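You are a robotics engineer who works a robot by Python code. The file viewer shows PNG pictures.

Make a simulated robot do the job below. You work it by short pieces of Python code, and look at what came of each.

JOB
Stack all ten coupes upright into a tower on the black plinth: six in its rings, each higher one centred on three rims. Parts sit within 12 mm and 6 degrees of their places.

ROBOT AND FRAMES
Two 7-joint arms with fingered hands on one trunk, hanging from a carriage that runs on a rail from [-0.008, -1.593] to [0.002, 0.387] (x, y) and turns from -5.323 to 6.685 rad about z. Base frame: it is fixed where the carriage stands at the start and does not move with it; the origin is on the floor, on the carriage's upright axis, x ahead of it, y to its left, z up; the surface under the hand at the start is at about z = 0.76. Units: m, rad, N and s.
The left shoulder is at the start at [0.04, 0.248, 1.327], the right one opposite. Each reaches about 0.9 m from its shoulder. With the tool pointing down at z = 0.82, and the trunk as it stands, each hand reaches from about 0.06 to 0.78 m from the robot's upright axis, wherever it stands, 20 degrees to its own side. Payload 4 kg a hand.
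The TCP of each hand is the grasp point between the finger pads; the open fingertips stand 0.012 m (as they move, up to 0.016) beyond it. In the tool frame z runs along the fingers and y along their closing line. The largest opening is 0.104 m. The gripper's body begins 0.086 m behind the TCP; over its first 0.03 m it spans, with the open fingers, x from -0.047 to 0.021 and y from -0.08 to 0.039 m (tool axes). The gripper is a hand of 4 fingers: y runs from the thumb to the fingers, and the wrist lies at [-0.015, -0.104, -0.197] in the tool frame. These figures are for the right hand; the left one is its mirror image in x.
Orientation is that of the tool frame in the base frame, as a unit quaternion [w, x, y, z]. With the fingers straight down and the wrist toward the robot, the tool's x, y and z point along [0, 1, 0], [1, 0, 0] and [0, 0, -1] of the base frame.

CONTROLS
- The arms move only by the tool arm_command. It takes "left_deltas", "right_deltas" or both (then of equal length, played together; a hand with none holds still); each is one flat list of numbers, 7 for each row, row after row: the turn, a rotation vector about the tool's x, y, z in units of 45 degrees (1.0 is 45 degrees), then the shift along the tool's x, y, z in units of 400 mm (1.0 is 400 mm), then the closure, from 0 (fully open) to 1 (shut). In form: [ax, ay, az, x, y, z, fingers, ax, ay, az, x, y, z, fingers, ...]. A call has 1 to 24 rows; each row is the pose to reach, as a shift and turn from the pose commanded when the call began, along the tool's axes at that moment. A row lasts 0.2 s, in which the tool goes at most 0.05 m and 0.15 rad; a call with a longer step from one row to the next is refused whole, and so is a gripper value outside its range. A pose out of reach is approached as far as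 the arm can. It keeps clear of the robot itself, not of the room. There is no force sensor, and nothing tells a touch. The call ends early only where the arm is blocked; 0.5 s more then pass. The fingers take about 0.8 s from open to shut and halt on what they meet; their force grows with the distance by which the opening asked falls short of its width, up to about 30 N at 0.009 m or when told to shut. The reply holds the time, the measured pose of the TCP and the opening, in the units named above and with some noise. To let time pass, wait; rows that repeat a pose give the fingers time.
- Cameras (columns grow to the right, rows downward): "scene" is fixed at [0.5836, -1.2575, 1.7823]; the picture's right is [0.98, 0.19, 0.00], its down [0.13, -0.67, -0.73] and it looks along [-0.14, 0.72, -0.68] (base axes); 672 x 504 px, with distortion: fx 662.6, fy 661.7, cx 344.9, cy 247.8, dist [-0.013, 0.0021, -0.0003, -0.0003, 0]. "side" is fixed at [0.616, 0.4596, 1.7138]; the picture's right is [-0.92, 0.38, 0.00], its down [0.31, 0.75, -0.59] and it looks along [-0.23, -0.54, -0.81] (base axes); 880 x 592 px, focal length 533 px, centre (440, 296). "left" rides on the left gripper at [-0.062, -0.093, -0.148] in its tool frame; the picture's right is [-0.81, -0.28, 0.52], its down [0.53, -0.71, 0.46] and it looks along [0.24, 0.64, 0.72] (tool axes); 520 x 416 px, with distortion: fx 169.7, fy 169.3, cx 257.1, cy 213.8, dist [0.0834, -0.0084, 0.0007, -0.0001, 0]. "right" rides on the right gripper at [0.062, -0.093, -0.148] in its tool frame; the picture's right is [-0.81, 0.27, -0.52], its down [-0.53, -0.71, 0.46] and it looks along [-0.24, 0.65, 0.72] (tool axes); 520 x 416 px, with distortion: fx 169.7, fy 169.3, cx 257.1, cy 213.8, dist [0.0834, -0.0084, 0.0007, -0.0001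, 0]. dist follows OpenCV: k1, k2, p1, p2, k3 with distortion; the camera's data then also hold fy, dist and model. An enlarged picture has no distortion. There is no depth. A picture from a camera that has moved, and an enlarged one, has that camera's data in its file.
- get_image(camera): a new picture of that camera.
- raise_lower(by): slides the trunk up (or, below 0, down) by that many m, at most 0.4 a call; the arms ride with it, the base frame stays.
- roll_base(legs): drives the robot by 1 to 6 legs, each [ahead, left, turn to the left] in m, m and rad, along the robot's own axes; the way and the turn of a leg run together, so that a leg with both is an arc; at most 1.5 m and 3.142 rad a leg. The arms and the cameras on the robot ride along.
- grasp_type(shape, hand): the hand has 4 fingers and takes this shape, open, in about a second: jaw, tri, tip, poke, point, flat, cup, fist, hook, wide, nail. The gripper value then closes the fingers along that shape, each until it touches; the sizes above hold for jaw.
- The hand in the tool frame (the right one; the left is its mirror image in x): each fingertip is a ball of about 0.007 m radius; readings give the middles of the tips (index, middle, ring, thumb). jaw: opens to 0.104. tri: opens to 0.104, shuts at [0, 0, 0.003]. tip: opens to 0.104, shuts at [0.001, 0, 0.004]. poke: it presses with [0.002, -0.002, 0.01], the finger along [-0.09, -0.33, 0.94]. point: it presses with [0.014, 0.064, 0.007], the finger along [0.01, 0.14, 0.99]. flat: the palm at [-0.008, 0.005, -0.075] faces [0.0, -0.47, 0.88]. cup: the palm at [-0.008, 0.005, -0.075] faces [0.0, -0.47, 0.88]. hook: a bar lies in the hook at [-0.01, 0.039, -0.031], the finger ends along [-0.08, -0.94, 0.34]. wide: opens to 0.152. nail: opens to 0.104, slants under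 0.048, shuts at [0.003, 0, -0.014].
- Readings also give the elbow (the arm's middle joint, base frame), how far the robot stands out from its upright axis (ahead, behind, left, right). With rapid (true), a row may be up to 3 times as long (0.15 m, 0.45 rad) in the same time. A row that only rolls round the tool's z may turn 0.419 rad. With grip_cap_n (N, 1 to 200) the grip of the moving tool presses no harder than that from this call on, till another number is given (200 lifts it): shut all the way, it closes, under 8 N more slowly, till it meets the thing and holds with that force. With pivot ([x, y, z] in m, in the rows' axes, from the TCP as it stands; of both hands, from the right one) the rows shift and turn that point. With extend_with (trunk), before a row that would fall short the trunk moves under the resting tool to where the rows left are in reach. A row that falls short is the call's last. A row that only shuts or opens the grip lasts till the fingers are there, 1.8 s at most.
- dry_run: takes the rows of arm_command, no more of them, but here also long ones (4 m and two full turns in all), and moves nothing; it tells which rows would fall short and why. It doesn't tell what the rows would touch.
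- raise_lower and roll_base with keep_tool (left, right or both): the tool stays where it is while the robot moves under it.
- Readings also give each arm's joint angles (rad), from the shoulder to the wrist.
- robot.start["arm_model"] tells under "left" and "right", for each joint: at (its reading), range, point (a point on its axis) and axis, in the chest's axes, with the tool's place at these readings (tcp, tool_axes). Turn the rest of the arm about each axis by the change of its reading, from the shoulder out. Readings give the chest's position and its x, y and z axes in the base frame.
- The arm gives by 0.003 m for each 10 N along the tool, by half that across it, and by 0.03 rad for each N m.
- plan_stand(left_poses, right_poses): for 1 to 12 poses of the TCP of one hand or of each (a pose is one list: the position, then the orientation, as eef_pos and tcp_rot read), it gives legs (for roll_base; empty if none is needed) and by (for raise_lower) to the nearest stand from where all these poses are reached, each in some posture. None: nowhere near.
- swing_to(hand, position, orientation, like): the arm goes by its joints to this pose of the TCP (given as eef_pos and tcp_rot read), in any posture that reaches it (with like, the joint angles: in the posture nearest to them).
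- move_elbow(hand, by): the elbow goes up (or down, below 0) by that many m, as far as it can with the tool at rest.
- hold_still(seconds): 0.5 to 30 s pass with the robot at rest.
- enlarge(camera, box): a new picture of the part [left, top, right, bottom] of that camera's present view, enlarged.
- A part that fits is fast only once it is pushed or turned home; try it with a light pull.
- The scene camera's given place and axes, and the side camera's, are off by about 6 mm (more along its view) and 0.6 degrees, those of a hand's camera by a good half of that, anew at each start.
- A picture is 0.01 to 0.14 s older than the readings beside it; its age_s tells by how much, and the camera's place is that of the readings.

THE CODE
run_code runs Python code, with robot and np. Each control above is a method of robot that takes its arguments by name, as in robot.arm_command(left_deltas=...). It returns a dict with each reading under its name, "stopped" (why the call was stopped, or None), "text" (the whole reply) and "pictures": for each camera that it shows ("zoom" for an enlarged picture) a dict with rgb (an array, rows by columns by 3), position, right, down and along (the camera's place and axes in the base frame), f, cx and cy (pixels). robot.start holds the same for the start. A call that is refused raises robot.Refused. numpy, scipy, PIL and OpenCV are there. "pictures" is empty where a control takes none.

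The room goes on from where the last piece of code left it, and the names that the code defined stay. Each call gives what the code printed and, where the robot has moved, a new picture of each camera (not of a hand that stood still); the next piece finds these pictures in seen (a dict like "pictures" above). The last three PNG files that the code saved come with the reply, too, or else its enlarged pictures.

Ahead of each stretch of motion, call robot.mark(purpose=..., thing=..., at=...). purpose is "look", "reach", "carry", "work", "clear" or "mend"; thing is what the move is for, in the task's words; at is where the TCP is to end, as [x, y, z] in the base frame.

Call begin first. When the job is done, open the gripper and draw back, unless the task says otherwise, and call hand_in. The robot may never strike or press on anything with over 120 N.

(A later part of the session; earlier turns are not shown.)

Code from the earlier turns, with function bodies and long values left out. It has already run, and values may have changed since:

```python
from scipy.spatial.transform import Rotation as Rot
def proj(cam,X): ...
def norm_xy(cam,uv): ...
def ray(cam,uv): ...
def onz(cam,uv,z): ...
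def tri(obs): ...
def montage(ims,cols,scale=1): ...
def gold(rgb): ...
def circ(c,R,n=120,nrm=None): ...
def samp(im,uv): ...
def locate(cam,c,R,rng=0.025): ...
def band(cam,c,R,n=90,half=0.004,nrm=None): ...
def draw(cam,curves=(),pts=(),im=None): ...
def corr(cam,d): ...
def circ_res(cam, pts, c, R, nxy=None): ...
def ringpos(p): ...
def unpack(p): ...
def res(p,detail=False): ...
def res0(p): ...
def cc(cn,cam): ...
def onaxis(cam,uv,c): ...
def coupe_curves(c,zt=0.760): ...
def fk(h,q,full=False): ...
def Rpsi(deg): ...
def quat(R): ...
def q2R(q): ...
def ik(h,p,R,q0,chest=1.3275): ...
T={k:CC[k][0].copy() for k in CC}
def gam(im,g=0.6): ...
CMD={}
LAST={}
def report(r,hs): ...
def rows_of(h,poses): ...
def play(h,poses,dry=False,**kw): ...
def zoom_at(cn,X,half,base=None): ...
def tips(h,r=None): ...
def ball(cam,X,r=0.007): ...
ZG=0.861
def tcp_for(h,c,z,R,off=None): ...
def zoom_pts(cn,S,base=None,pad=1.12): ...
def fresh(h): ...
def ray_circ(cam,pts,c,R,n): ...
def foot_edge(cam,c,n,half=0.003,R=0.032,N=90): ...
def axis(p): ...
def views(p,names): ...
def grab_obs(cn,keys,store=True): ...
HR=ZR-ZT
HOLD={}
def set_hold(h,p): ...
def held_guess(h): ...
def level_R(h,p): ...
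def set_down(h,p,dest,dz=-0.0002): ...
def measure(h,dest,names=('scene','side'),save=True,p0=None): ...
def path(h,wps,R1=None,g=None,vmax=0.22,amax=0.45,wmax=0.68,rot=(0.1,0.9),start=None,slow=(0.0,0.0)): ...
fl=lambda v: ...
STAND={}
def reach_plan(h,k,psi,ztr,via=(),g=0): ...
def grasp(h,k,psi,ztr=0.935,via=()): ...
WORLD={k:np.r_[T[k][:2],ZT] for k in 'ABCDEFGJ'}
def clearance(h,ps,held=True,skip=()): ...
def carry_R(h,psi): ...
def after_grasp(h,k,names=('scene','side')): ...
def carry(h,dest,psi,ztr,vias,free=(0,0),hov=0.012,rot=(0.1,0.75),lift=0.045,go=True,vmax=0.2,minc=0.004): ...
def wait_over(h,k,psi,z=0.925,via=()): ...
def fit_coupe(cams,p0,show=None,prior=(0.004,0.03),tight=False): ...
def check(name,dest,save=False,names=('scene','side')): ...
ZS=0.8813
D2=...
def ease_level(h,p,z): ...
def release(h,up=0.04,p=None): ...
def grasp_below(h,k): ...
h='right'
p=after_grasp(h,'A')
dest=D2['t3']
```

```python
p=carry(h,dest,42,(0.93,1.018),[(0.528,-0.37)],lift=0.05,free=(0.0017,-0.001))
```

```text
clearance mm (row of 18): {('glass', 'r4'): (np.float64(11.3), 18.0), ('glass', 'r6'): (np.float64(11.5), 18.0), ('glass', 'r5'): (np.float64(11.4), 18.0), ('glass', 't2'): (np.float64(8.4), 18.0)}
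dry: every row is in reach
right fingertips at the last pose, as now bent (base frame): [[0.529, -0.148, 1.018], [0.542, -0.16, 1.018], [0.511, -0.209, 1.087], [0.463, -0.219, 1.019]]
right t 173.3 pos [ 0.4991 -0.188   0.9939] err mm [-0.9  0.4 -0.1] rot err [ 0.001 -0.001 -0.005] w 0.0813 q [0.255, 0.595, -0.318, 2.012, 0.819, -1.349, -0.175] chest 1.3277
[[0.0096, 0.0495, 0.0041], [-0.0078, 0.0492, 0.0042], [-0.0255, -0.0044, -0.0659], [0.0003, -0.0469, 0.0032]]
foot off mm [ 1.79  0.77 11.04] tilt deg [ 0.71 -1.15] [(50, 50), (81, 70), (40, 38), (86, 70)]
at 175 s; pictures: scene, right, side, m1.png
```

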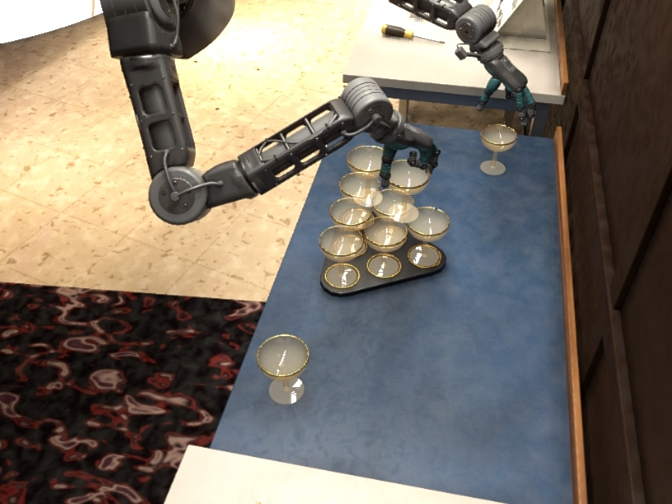

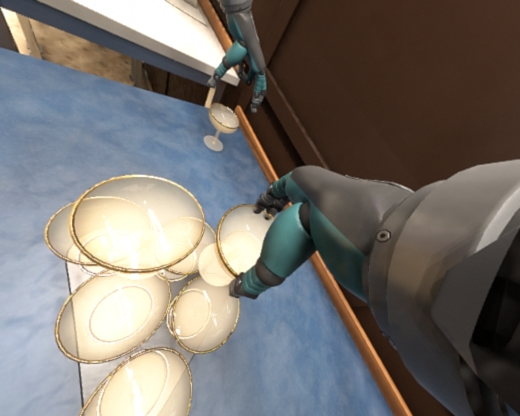

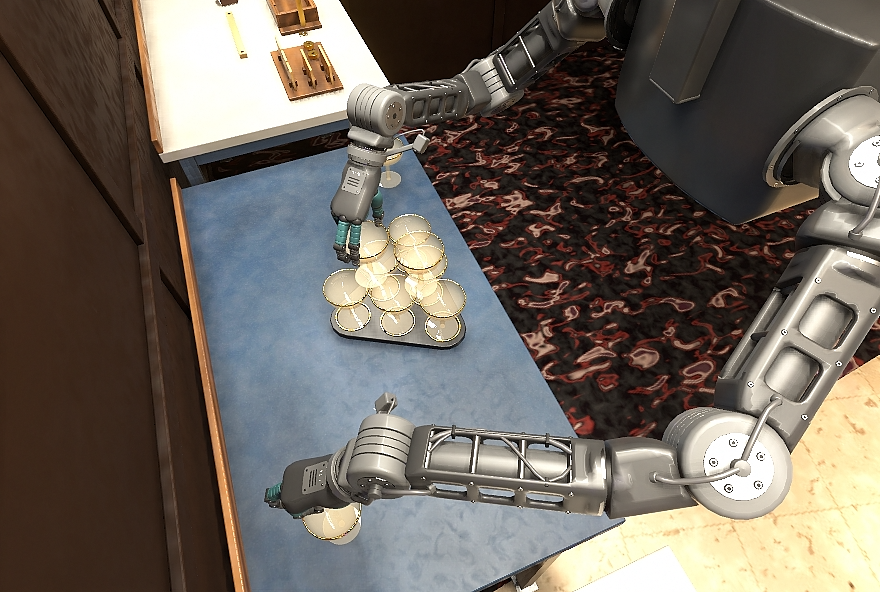

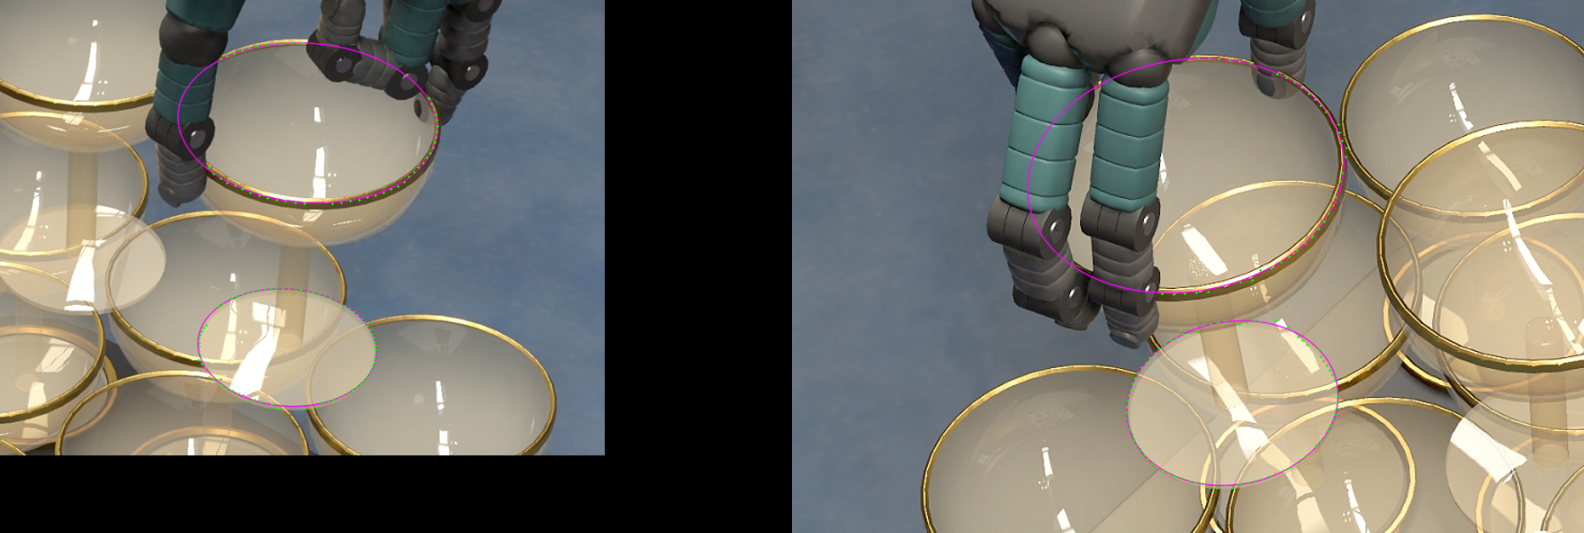

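```python
PP=[]
for i in range(3): p=measure(h,dest,p0=p,save=False);PP.append(p)
```

```text
foot off mm [ 1.82  0.3  11.66] tilt deg [ 0.64 -1.18] [(51, 51), (81, 69), (38, 34), (81, 67)]
foot off mm [ 1.36  0.62 11.33] tilt deg [ 0.84 -1.03] [(50, 50), (82, 71), (39, 39), (82, 71)]
foot off mm [ 1.66  0.5  11.26] tilt deg [ 0.74 -1.04] [(51, 51), (82, 70), (38, 38), (84, 70)]
at 182 s; pictures: 264_zoom.png, 265_zoom.png, 266_zoom.png
```

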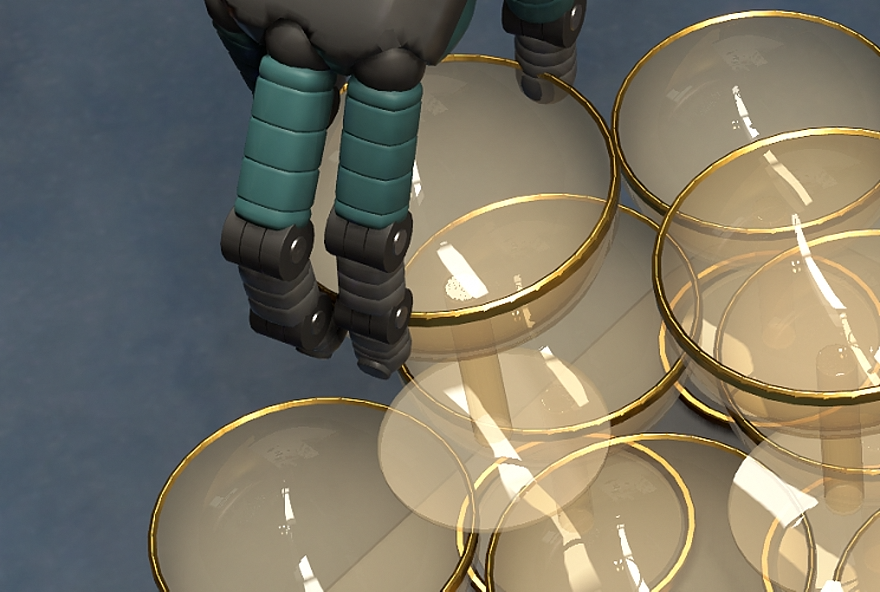

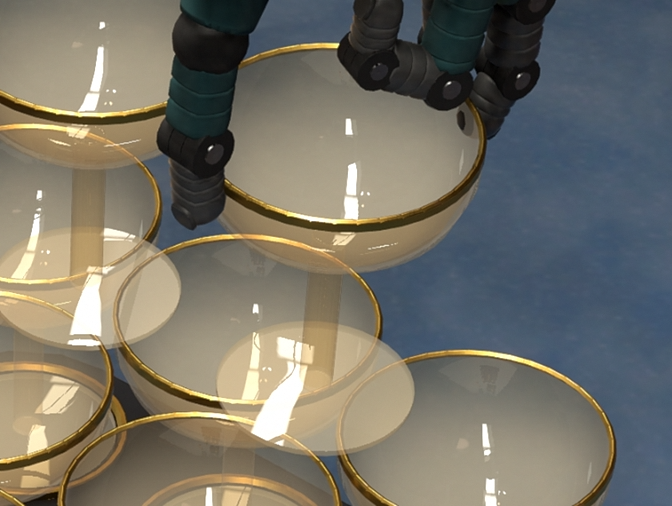

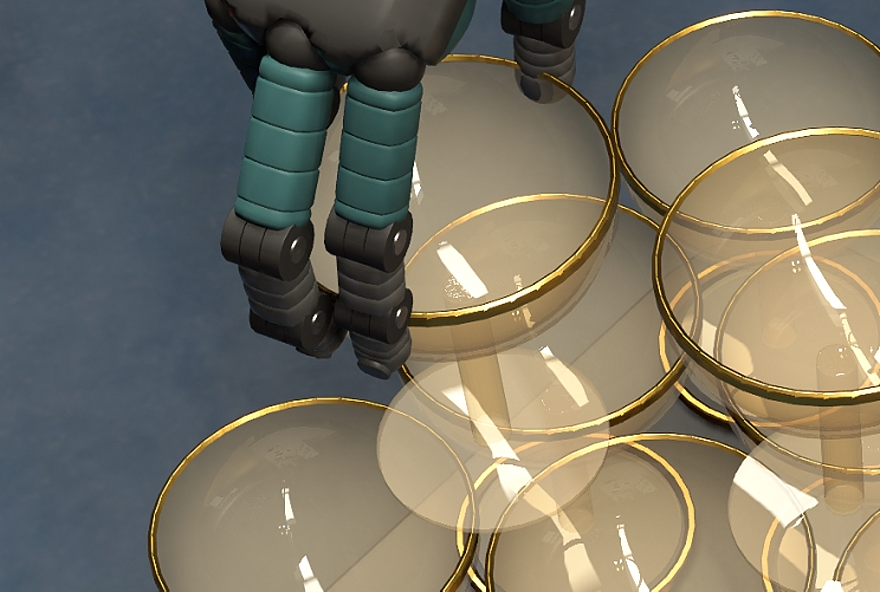

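```python
p=np.mean(PP,0);ZS=0.8814;dest[2]=ZS
r=set_down(h,p,dest,dz=-0.0001)
p=measure(h,dest)
```

```text
right t 185.2 pos [ 0.4966 -0.1877  0.9838] err mm [-0.4 -0.8  1.2] rot err [ 0.002  0.005 -0.001] w 0.0806 q [0.237, 0.599, -0.333, 2.014, 0.791, -1.33, -0.18] chest 1.3277
foot off mm [-0.38 -0.13  0.61] tilt deg [ 0.3  -0.05] [(49, 49), (81, 72), (39, 38), (73, 65)]
at 187 s; pictures: scene, right, side, m1.png
```

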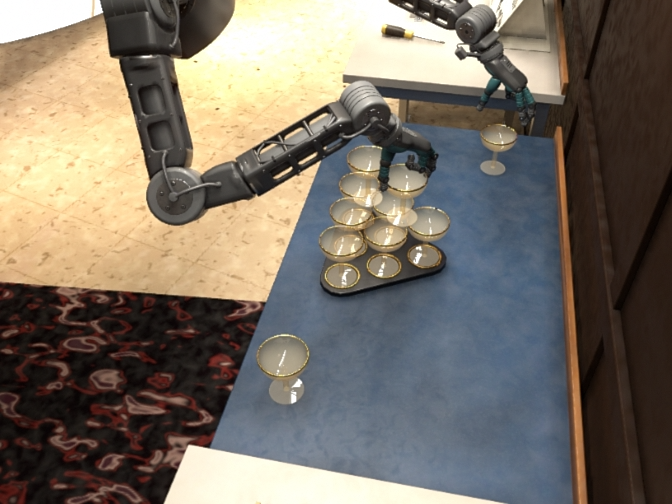

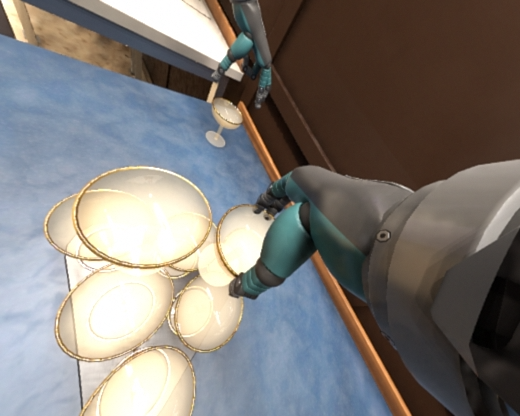

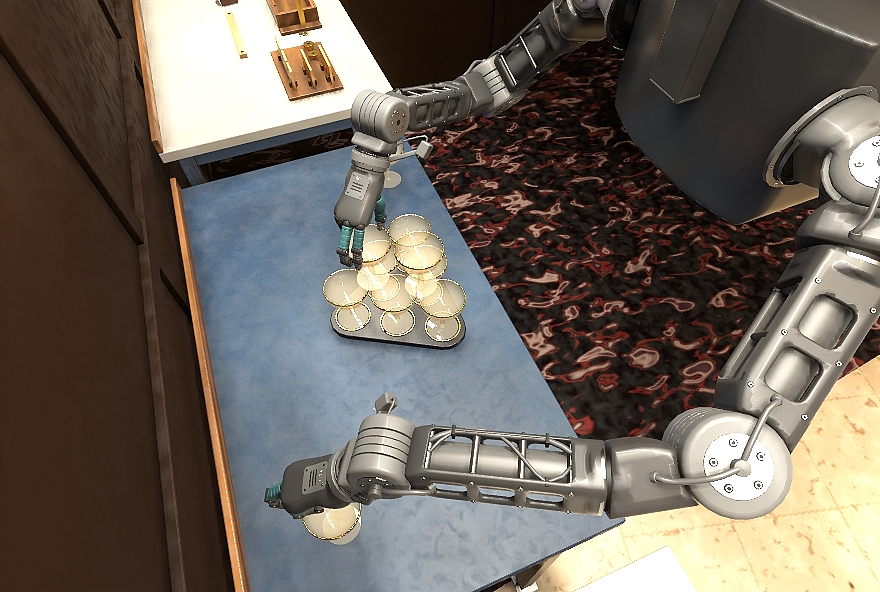

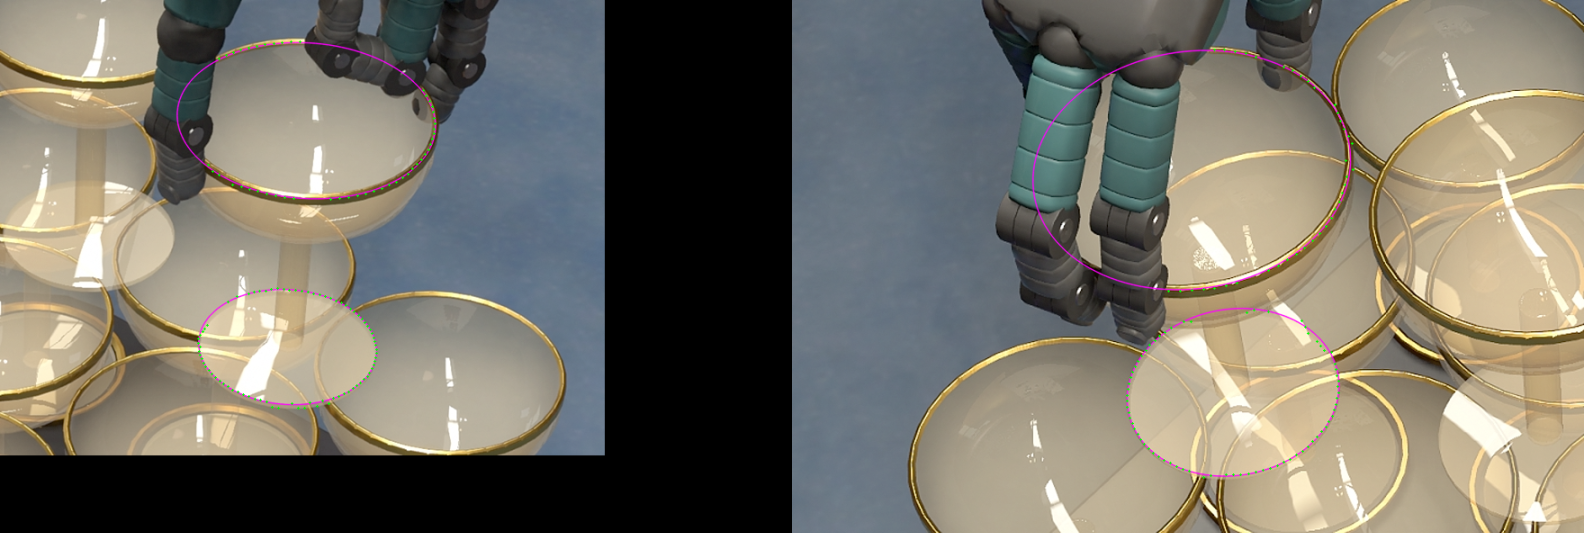

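```python
def release(h,up=0.04,p=None,down=0.0):
    P,R,g=CMD[h];sh=np.zeros(3);pre=[]
    if p is not None:
        rim=p[:3]+axis(p)*HR;sh[:2]=np.clip(rim[:2]-np.array(LAST[h+'_eef_pos'][:2]),-0.003,0.003)
    if down>0: P=P-[0,0,down];pre=[(P,R,g)]
    goal=P+sh+[0,0,up]
    robot.mark(purpose='clear',thing='coupe',at=fl(goal))
    ps=pre+[(P,R,0),(P+sh*0.7+[0,0,0.002],R,0)]+path(h,[(goal,0)],R,0,vmax=0.1,amax=0.3,start=(P+sh+[0,0,0.002],R,0))
    r=play(h,ps);print(r[h+'_fingertips']);return r
release(h,0.04,p,down=0.0006);WORLD['t3']=check('t3',dest,False)[:3]
via=[(0.45,-0.32,1.025)]
ps,goal,R=reach_plan(h,'B',-15,0.945,via);c=clearance(h,ps,False);d=play(h,ps,dry=True)
if d['text'].startswith('every row') and np.linalg.norm(WORLD['t3']-dest)<0.004 and c>0.003:
    robot.mark(purpose='reach',thing='coupe',at=fl(goal))
    r=play(h,ps+[(goal,R,0),(goal,R,1),(goal,R,1)],grip_cap_n=8);print(r[h+'_fingertips'])
    p=after_grasp(h,'B');dest=np.r_[D2['t1'][:2],ZS]
    ps=carry(h,dest,-30,(0.93,1.018),[(0.372,-0.42)],go=False,lift=0.05,free=(-0.001,-0.0017))
```

```text
right t 194.4 pos [ 0.5005 -0.1857  1.023 ] err mm [0.9 0.4 1. ] rot err [ 0.003  0.003 -0.001] w 0.0962 q [0.305, 0.59, -0.312, 2.047, 0.819, -1.426, -0.148] chest 1.3277
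[[0.0098, 0.0589, 0.0028], [-0.0087, 0.0593, 0.0047], [-0.0247, -0.0075, -0.0549], [0.0, -0.0598, 0.0006]]
check t3 off mm [-0.06 -0.22 -0.05] tilt [-0.04 -0.01] [(78, 78), (83, 81), (59, 57), (73, 71)]
clearance mm (row of 16): {('hand', 't3'): (np.float64(23.1), 1.25), ('hand', 'B'): (np.float64(4.0), 16.0)}
dry: every row is in reach
right fingertips at the last pose, as now bent (base frame): [[0.402, -0.577, 0.858], [0.398, -0.595, 0.857], [0.33, -0.593, 0.916], [0.285, -0.555, 0.86]]
right t 202.3 pos [ 0.3437 -0.5708  0.8617] err mm [0.9 0.2 0.7] rot err [-0.    -0.003  0.004] w 0.0839 q [-0.539, 0.475, 0.611, 1.854, 0.745, -0.953, -0.138] chest 1.3271
[[0.0084, 0.0494, 0.0039], [-0.0087, 0.051, 0.0041], [-0.0258, -0.0074, -0.0589], [0.0003, -0.048, 0.0031]]
foot off mm [2.66 0.04 0.15] tilt deg [ 0.11 -0.26] [(47, 47), (77, 75), (68, 68), (90, 69)]
(array([0.0005, 0.0021, 0.1005]), array([-0.0038,  0.003 , -1.    ]))
clearance mm (row of 15): {('glass', 'r1'): (np.float64(11.6), 15.0), ('glass', 'r4'): (np.float64(11.4), 15.0), ('glass', 'r2'): (np.float64(11.5), 15.0), ('glass', 't3'): (np.float64(7.0), 15.0), ('glass', 't2'): (np.float64(9.8), 15.0), ('hand', 't3'): (np.float64(21.6), 15.0), ('hand', 't2'): (np.float64(34.7), 15.0)}
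dry: every row is in reach
right fingertips at the last pose, as now bent (base frame): [[0.461, -0.249, 1.018], [0.454, -0.265, 1.018], [0.397, -0.251, 1.087], [0.373, -0.208, 1.019]]
not moved
at 206 s; pictures: scene, right, side, m1.png
```

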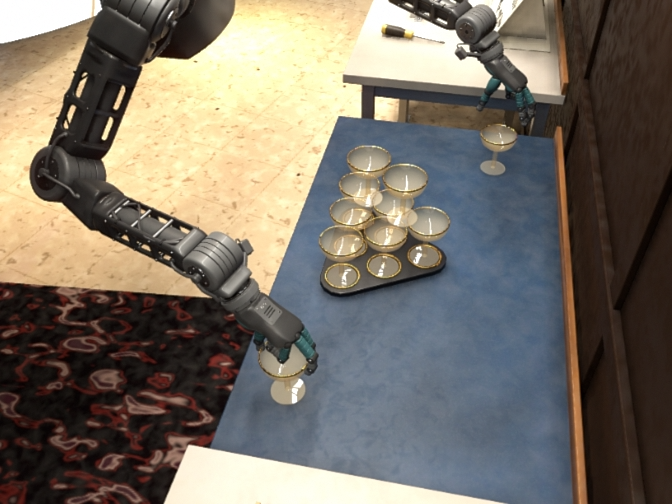

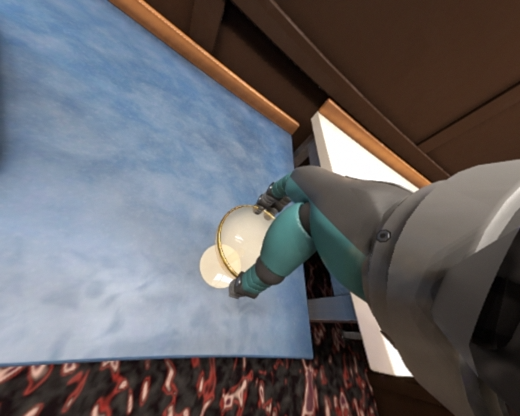

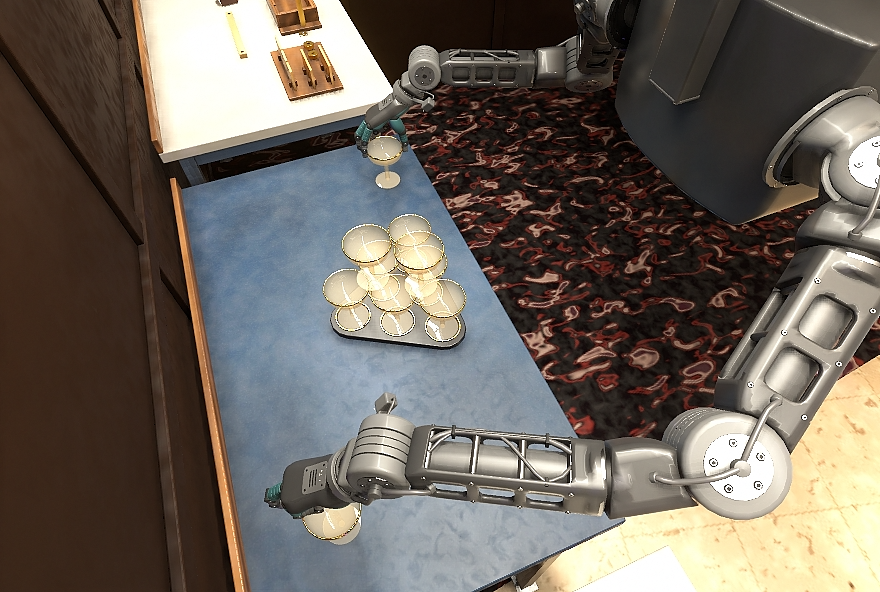

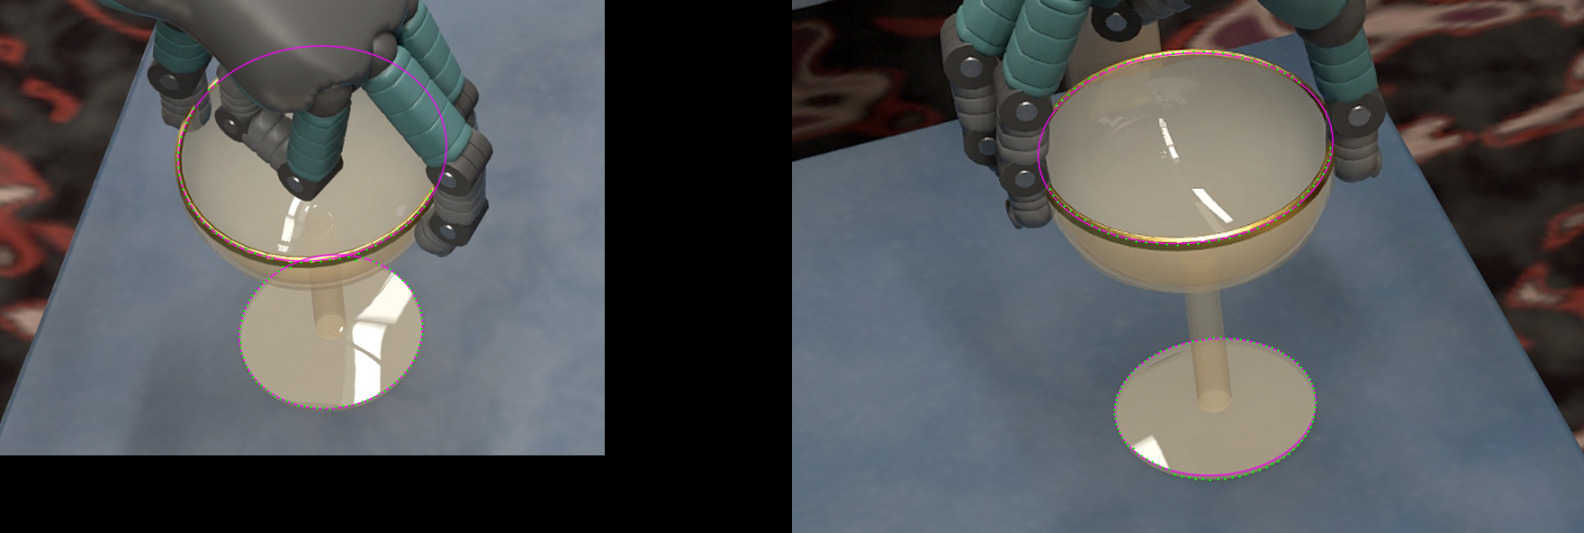

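```python
def sim(h,ps,chest=1.3275):
    q=np.array(LAST[h+'_joint angles'])
    for i,(P,R,g) in enumerate(ps):
        for it in range(30):
            p0,R0=fk(h,q);e=np.r_[P-[0,0,chest]-p0,Rot.from_matrix(R@R0.T).as_rotvec()]
            J=np.zeros((6,7))
            for j in range(7):
                dq=q.copy();dq[j]+=1e-5;p1,R1=fk(h,dq);J[:,j]=np.r_[p1-p0,Rot.from_matrix(R1@R0.T).as_rotvec()]/1e-5
            q=q+0.5*np.linalg.pinv(J)@e
        if i%2==0 or i==len(ps)-1: print(i,np.round(P,3),np.round(q,2),np.round(fk(h,q,True)[2][3]+[0,0,chest],2))
sim(h,ps)
```

```text
0 [ 0.343 -0.571  0.868] [-0.54  0.48  0.62  1.87  0.75 -0.97 -0.13] [-0.08 -0.41  1.08]
2 [ 0.344 -0.563  0.919] [-0.56  0.5   0.68  2.    0.75 -1.09 -0.04] [-0.09 -0.42  1.08]
4 [ 0.356 -0.504  0.969] [-0.53  0.47  0.63  2.23  0.58 -1.27  0.2 ] [-0.08 -0.41  1.07]
6 [ 0.369 -0.435  1.005] [-0.44  0.47  0.47  2.4   0.39 -1.47  0.43] [-0.05 -0.41  1.06]
8 [ 0.386 -0.358  1.018] [-0.28  0.47  0.18  2.48  0.15 -1.66  0.65] [-0.01 -0.4   1.04]
10 [ 0.402 -0.282  1.018] [-0.11  0.41 -0.14  2.45 -0.07 -1.8   0.78] [ 0.04 -0.37  1.03]
12 [ 0.412 -0.237  1.011] [-0.03  0.35 -0.3   2.4  -0.19 -1.84  0.83] [ 0.06 -0.35  1.02]
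14 [ 0.413 -0.234  0.994] [-0.06  0.35 -0.32  2.37 -0.2  -1.79  0.86] [ 0.05 -0.35  1.02]
at 206 s; pictures: none, as the robot has not moved
```

```python
p=after_grasp(h,'B')
p=carry(h,dest,-31,(0.93,1.016),[(0.405,-0.42)],lift=0.05,free=(-0.0015,-0.0017))
```

```text
foot off mm [2.53 0.05 0.14] tilt deg [ 0.15 -0.26] [(48, 48), (77, 73), (68, 68), (90, 69)]
(array([0.0005, 0.0019, 0.1006]), array([-0.0038,  0.0037, -1.    ]))
clearance mm (row of 15): {('glass', 'r1'): (np.float64(11.6), 15.0), ('glass', 'r4'): (np.float64(11.4), 15.0), ('glass', 'r2'): (np.float64(11.5), 15.0), ('glass', 't3'): (np.float64(7.5), 15.0), ('glass', 't2'): (np.float64(9.8), 15.0), ('hand', 't3'): (np.float64(22.7), 15.0), ('hand', 't2'): (np.float64(34.0), 15.0)}
dry: every row is in reach
right fingertips at the last pose, as now bent (base frame): [[0.459, -0.25, 1.018], [0.452, -0.265, 1.018], [0.398, -0.251, 1.087], [0.372, -0.207, 1.019]]
right t 214.4 pos [ 0.4133 -0.2346  0.9942] err mm [ 0.8 -0.7  0.2] rot err [ 0.003 -0.003  0.001] w 0.0853 q [-0.059, 0.346, -0.319, 2.374, -0.216, -1.801, 0.866] chest 1.3271
[[0.0087, 0.0477, 0.0044], [-0.0087, 0.0499, 0.0042], [-0.0249, -0.0044, -0.0642], [-0.0006, -0.0493, 0.0025]]
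foot off mm [-2.72 -0.21 12.25] tilt deg [-0.29 -1.32] [(42, 40), (71, 49), (69, 69), (75, 71)]
at 216 s; pictures: scene, right, side, m1.png
```

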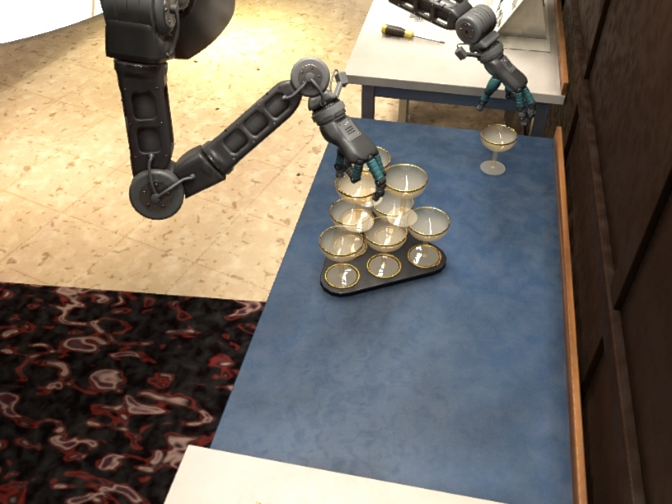

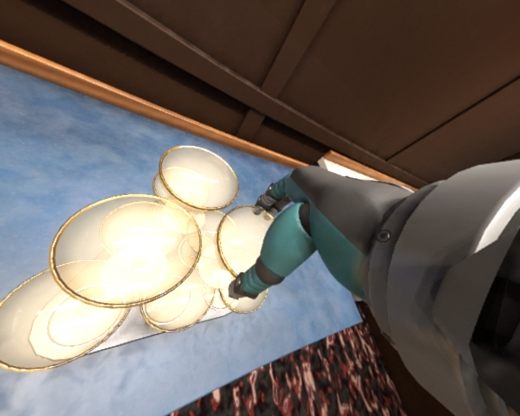

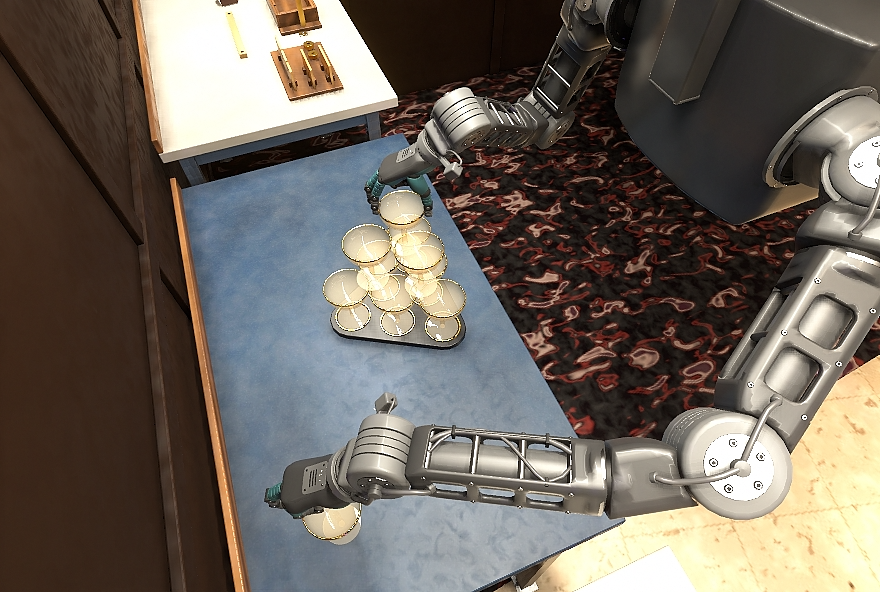

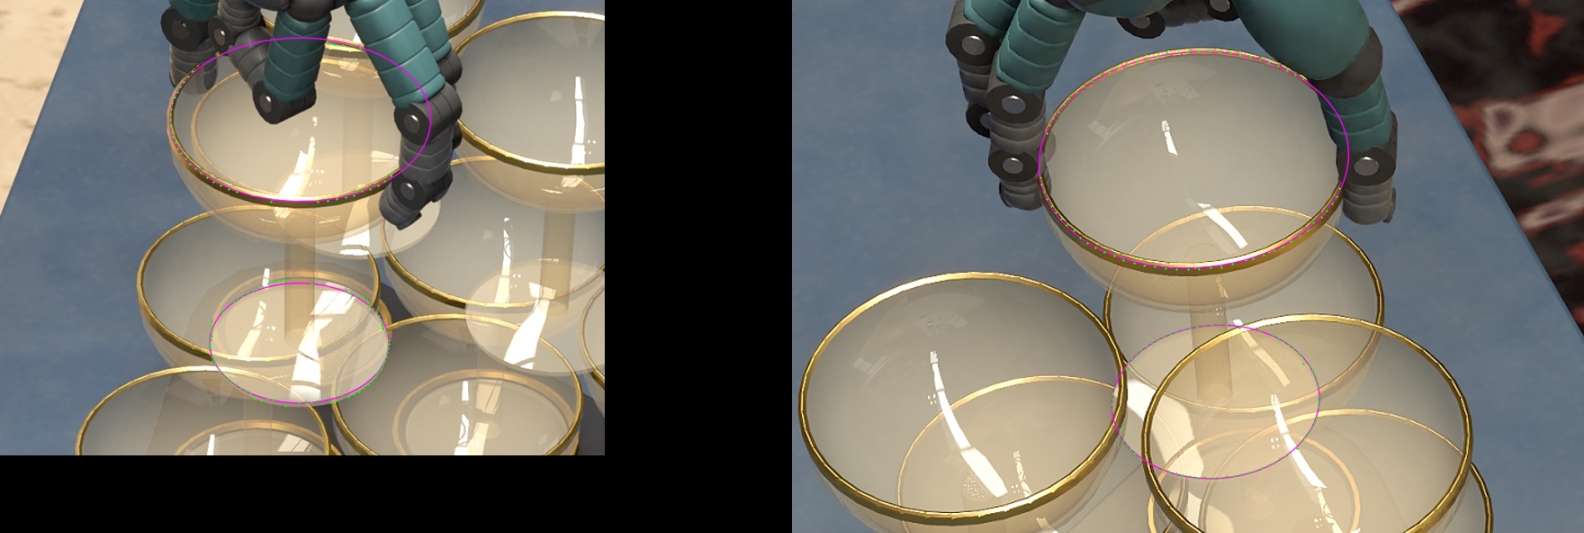

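```python
p2=measure(h,dest,p0=p,save=False)
assert np.abs(p2[:3]-p[:3]).max()<0.0015
r=set_down(h,(p+p2)/2,dest,dz=-0.0002)
p=measure(h,dest)
```

```text
foot off mm [-2.6  -0.06 12.31] tilt deg [-0.32 -1.34] [(42, 40), (75, 47), (70, 70), (75, 70)]
right t 221.6 pos [ 0.4153 -0.232   0.9818] err mm [-0.4 -0.6  0.3] rot err [ 0.006 -0.001  0.004] w 0.0852 q [-0.059, 0.347, -0.346, 2.339, -0.244, -1.778, 0.874] chest 1.3271
foot off mm [ 0.29 -0.98  0.27] tilt deg [-0.08  0.08] [(43, 42), (66, 57), (63, 62), (72, 64)]
at 223 s; pictures: scene, right, side, m1.png
```

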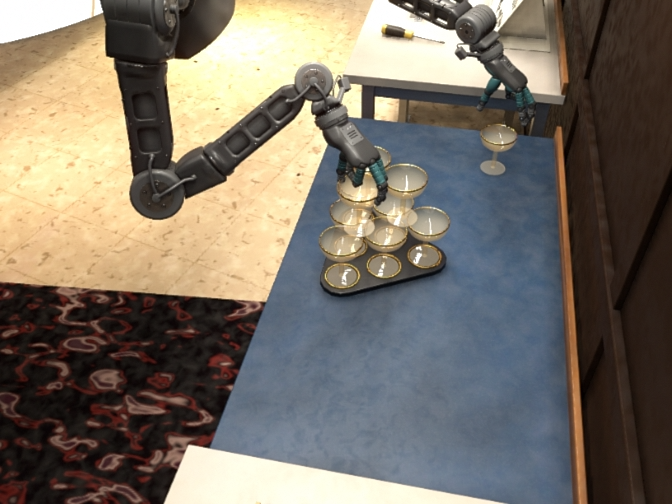

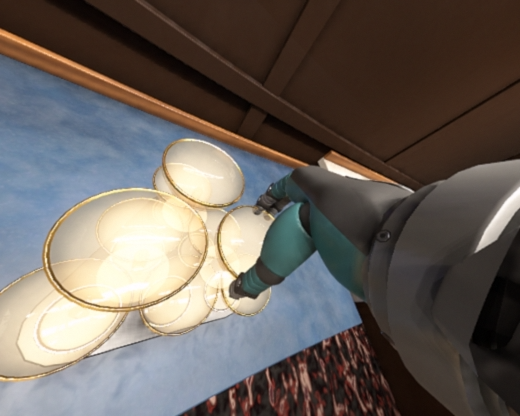

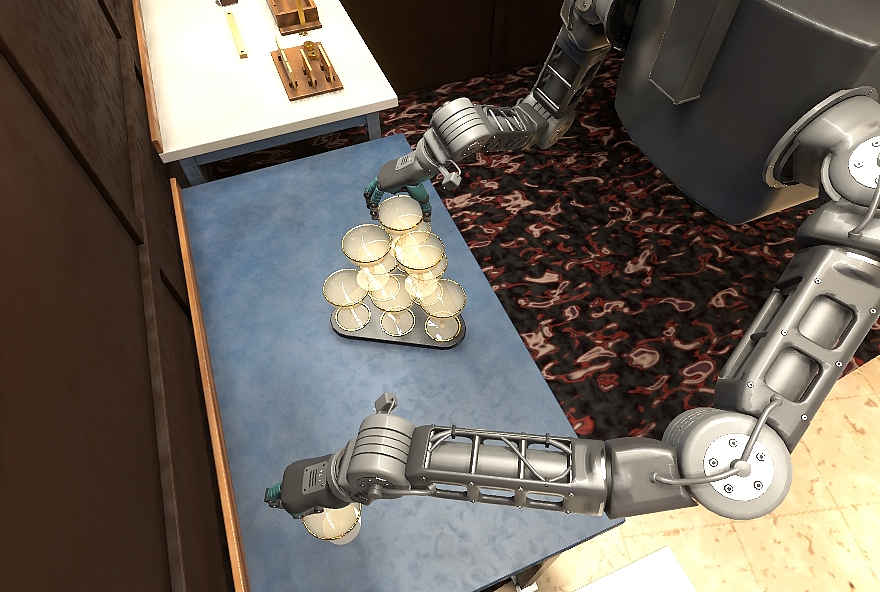

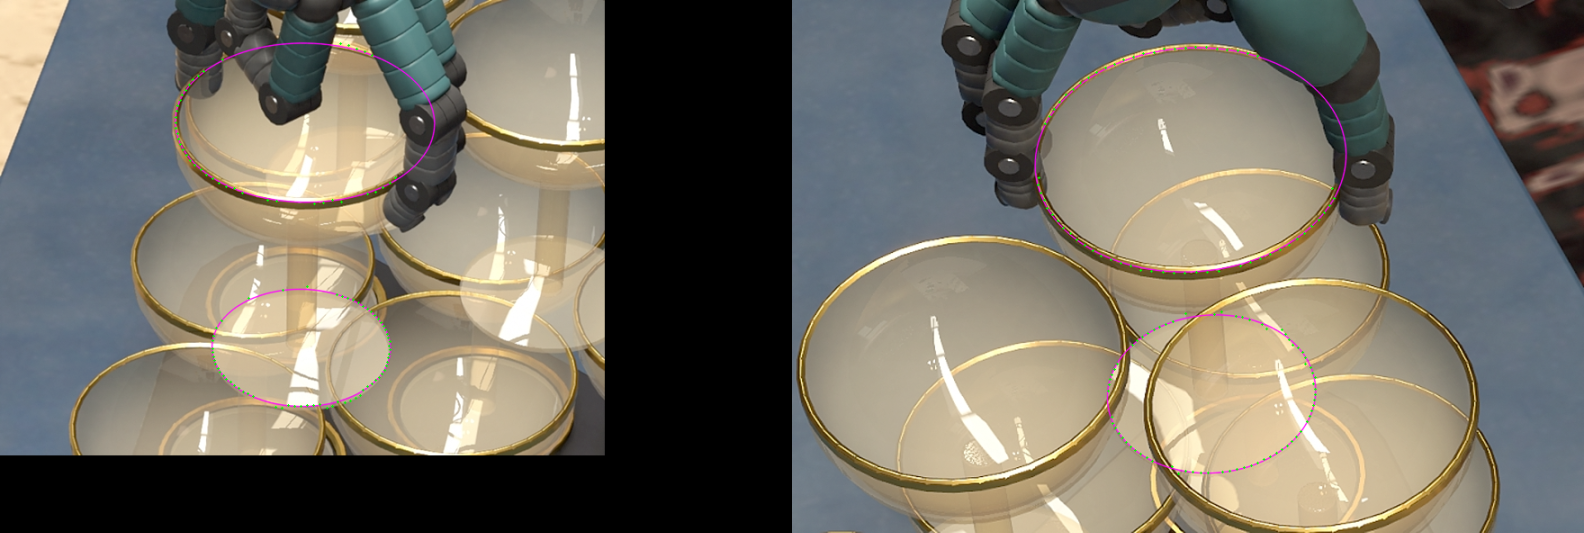

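```python
release(h,0.04,p,down=0.0003);WORLD['t1']=p[:3].copy()
goal=np.array([0.40,-0.52,1.01]);ps=path(h,[((0.415,-0.36,1.022),0.08),(goal,0)],Rpsi(-12),0,rot=(0,0.9))
c=clearance(h,ps,False);d=play(h,ps,dry=True)
if c>0.015 and d['text'].startswith('every row'):
    robot.mark(purpose='clear',thing='coupe',at=fl(goal));play(h,ps)
for k in('t1','t2','t3'): WORLD[k]=check(k,np.r_[WORLD[k][:2],ZS])[:3];print(k,(WORLD[k][:2]-D2[k][:2])*1e3)
```

```text
right t 231.0 pos [ 0.4168 -0.2323  1.0202] err mm [ 0.2  1.3 -1. ] rot err [ 0.006 -0.001  0.004] w 0.0976 q [0.017, 0.328, -0.33, 2.389, -0.227, -1.895, 0.82] chest 1.3271
[[0.0089, 0.0579, 0.0026], [-0.0069, 0.0592, 0.004], [-0.0247, -0.0072, -0.0565], [0.0001, -0.0598, 0.0009]]
clearance mm (row of 10): {('hand', 't1'): (np.float64(24.2), 1.75)}
dry: every row is in reach
right fingertips at the last pose, as now bent (base frame): [[0.459, -0.523, 1.007], [0.456, -0.54, 1.006], [0.388, -0.543, 1.066], [0.341, -0.507, 1.009]]
right t 234.3 pos [ 0.4013 -0.5205  1.0118] err mm [ 1.3 -0.5  1.8] rot err [-0.001  0.002 -0.002] w 0.0976 q [-0.339, 0.588, 0.632, 2.114, 0.721, -1.384, 0.058] chest 1.3271
check t1 off mm [-0.21  1.35  0.01] tilt [-0.01  0.05] [(73, 71), (73, 73), (88, 88), (64, 63)]
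t1 [0.0734 0.3633]
check t2 off mm [-0.02 -0.   -0.01] tilt [ 0.01 -0.02] [(85, 85), (71, 70), (76, 76), (70, 66)]
t2 [-0.1864  3.04  ]
check t3 off mm [-0.01 -0.01 -0.05] tilt [-0.08 -0.  ] [(86, 86), (84, 82), (81, 81), (71, 69)]
t3 [-0.0668 -0.2348]
at 240 s; pictures: scene, right, side, 299_zoom.png, 300_zoom.png, 301_zoom.png
```

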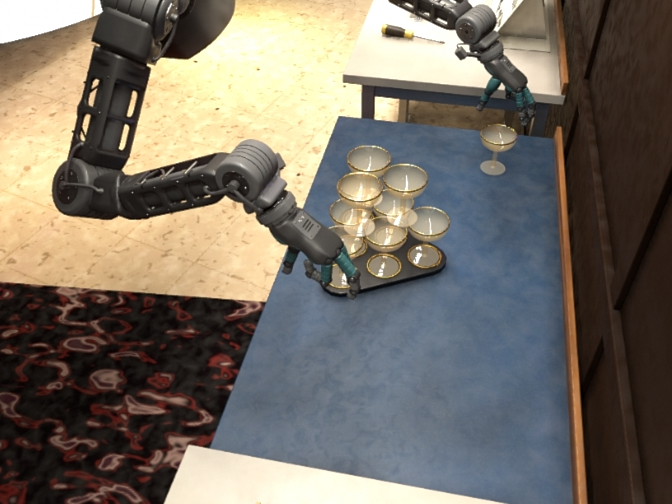

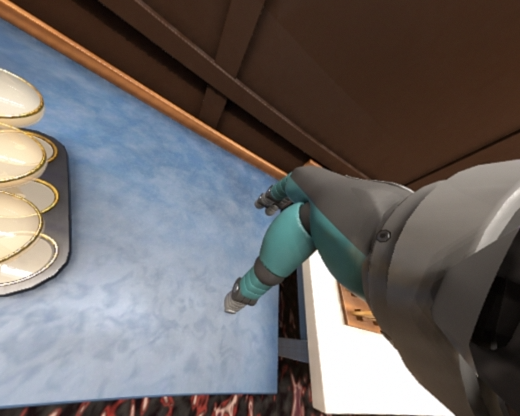

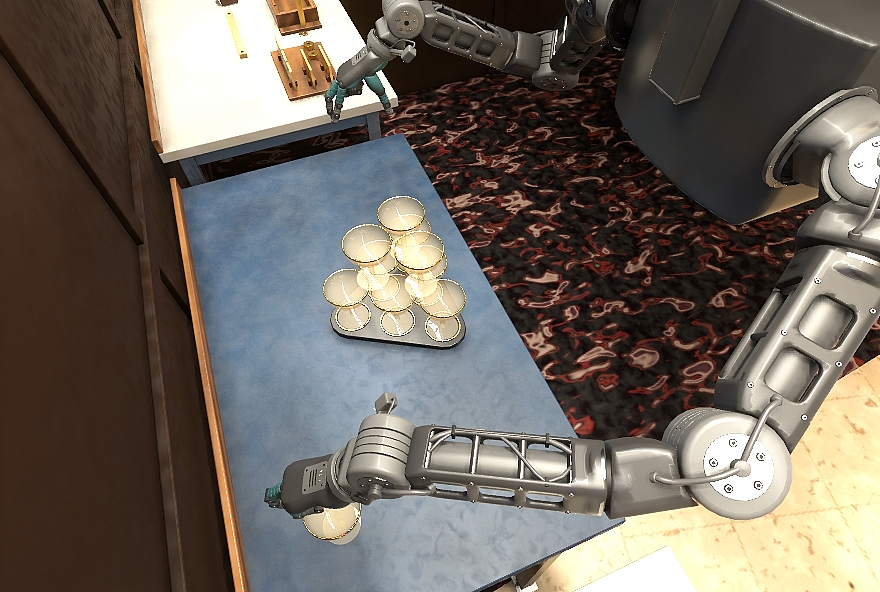

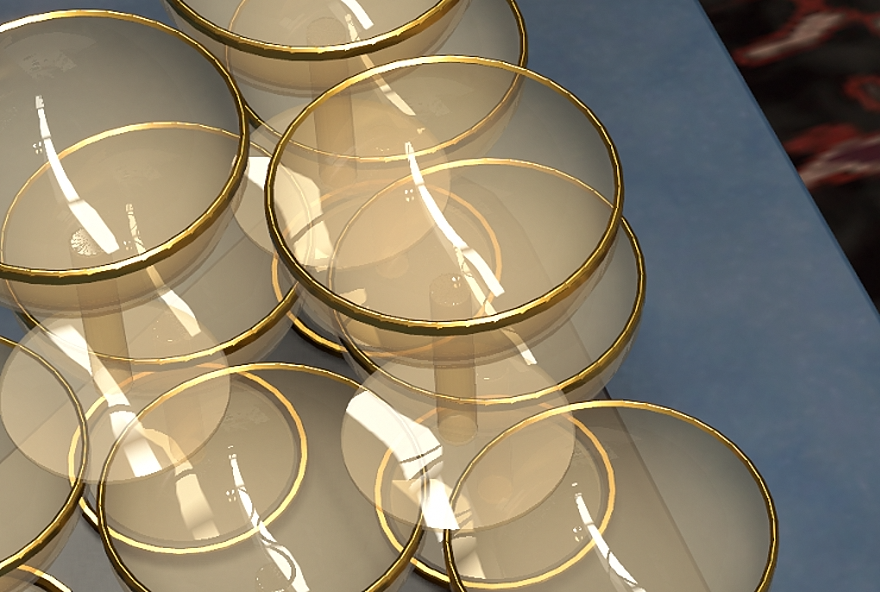

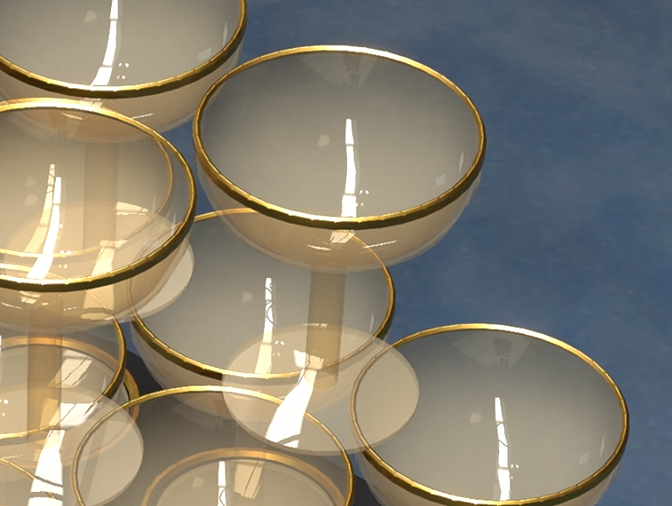

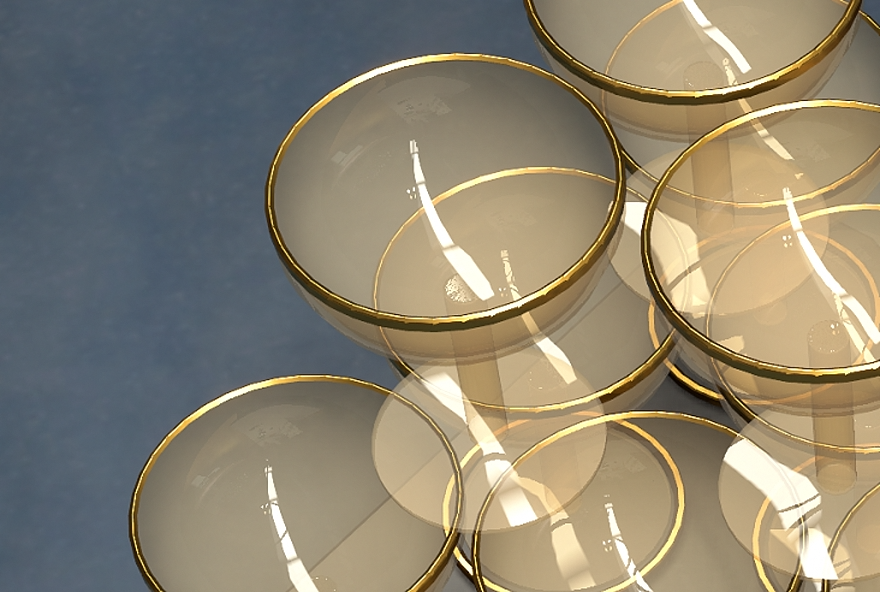

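```python
h='left';grasp_below(h,'G');p=after_grasp(h,'G')
dest=np.r_[np.mean([WORLD[k][:2] for k in('t1','t2','t3')],0),ZS+0.105];print(dest)
ps=carry(h,dest,-48,(0.94,1.123),[(0.545,-0.03)],go=False,lift=0.05);sim(h,ps)
```

```text
left t 244.1 pos [0.6937 0.1952 0.8624] err mm [ 0.6 -0.3  1.4] rot err [-0.002 -0.001 -0.002] w 0.0905 q [0.909, 0.483, -1.134, 1.014, 0.927, -0.702, 0.168] chest 1.3271
[[-0.0079, 0.0519, 0.0046], [0.0094, 0.0468, 0.0038], [0.0252, -0.0068, -0.056], [-0.0001, -0.0542, 0.0034]]
foot off mm [ 1.2  -0.2  -0.11] tilt deg [-0.01 -0.21] [(62, 62), (85, 81), (28, 27), (61, 55)]
(array([0.0004, 0.0007, 0.1008]), array([-0.0034,  0.0011, -1.    ]))
[ 0.4442 -0.1851  0.9864]
clearance mm (row of 19): {('glass', 't2'): (np.float64(11.5), 19.0), ('glass', 't3'): (np.float64(11.5), 19.0), ('glass', 't1'): (np.float64(11.5), 19.0)}
dry: every row is in reach
left fingertips at the last pose, as now bent (base frame): [[0.472, -0.228, 1.122], [0.482, -0.214, 1.123], [0.459, -0.164, 1.192], [0.411, -0.148, 1.123]]
not moved
0 [0.693 0.196 0.868] [ 0.91  0.49 -1.13  1.03  0.92 -0.72  0.18] [0.29 0.38 1.15]
2 [0.691 0.192 0.92 ] [ 0.96  0.55 -1.12  1.18  0.92 -0.83  0.24] [0.28 0.4  1.17]
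4 [0.663 0.149 0.978] [ 0.99  0.6  -1.11  1.39  0.92 -0.96  0.29] [0.28 0.41 1.18]
6 [0.627 0.095 1.022] [ 1.03  0.59 -1.12  1.56  0.93 -1.07  0.34] [0.29 0.41 1.19]
8 [0.591 0.04  1.066] [ 1.09  0.54 -1.12  1.67  0.95 -1.17  0.37] [0.31 0.39 1.2 ]
10 [ 0.554 -0.016  1.107] [ 1.15  0.45 -1.13  1.74  0.97 -1.26  0.4 ] [0.32 0.36 1.21]
12 [ 0.512 -0.08   1.123] [ 1.18  0.33 -1.16  1.76  0.96 -1.31  0.46] [0.34 0.33 1.22]
14 [ 0.47  -0.144  1.123] [ 1.19  0.17 -1.22  1.75  0.87 -1.36  0.6 ] [0.35 0.28 1.22]
16 [ 0.445 -0.182  1.116] [ 1.19  0.07 -1.26  1.72  0.82 -1.37  0.67] [0.35 0.24 1.22]
18 [ 0.444 -0.185  1.099] [ 1.17  0.07 -1.29  1.72  0.79 -1.35  0.68] [0.34 0.24 1.21]
at 248 s; pictures: scene, left, side, m1.png
```

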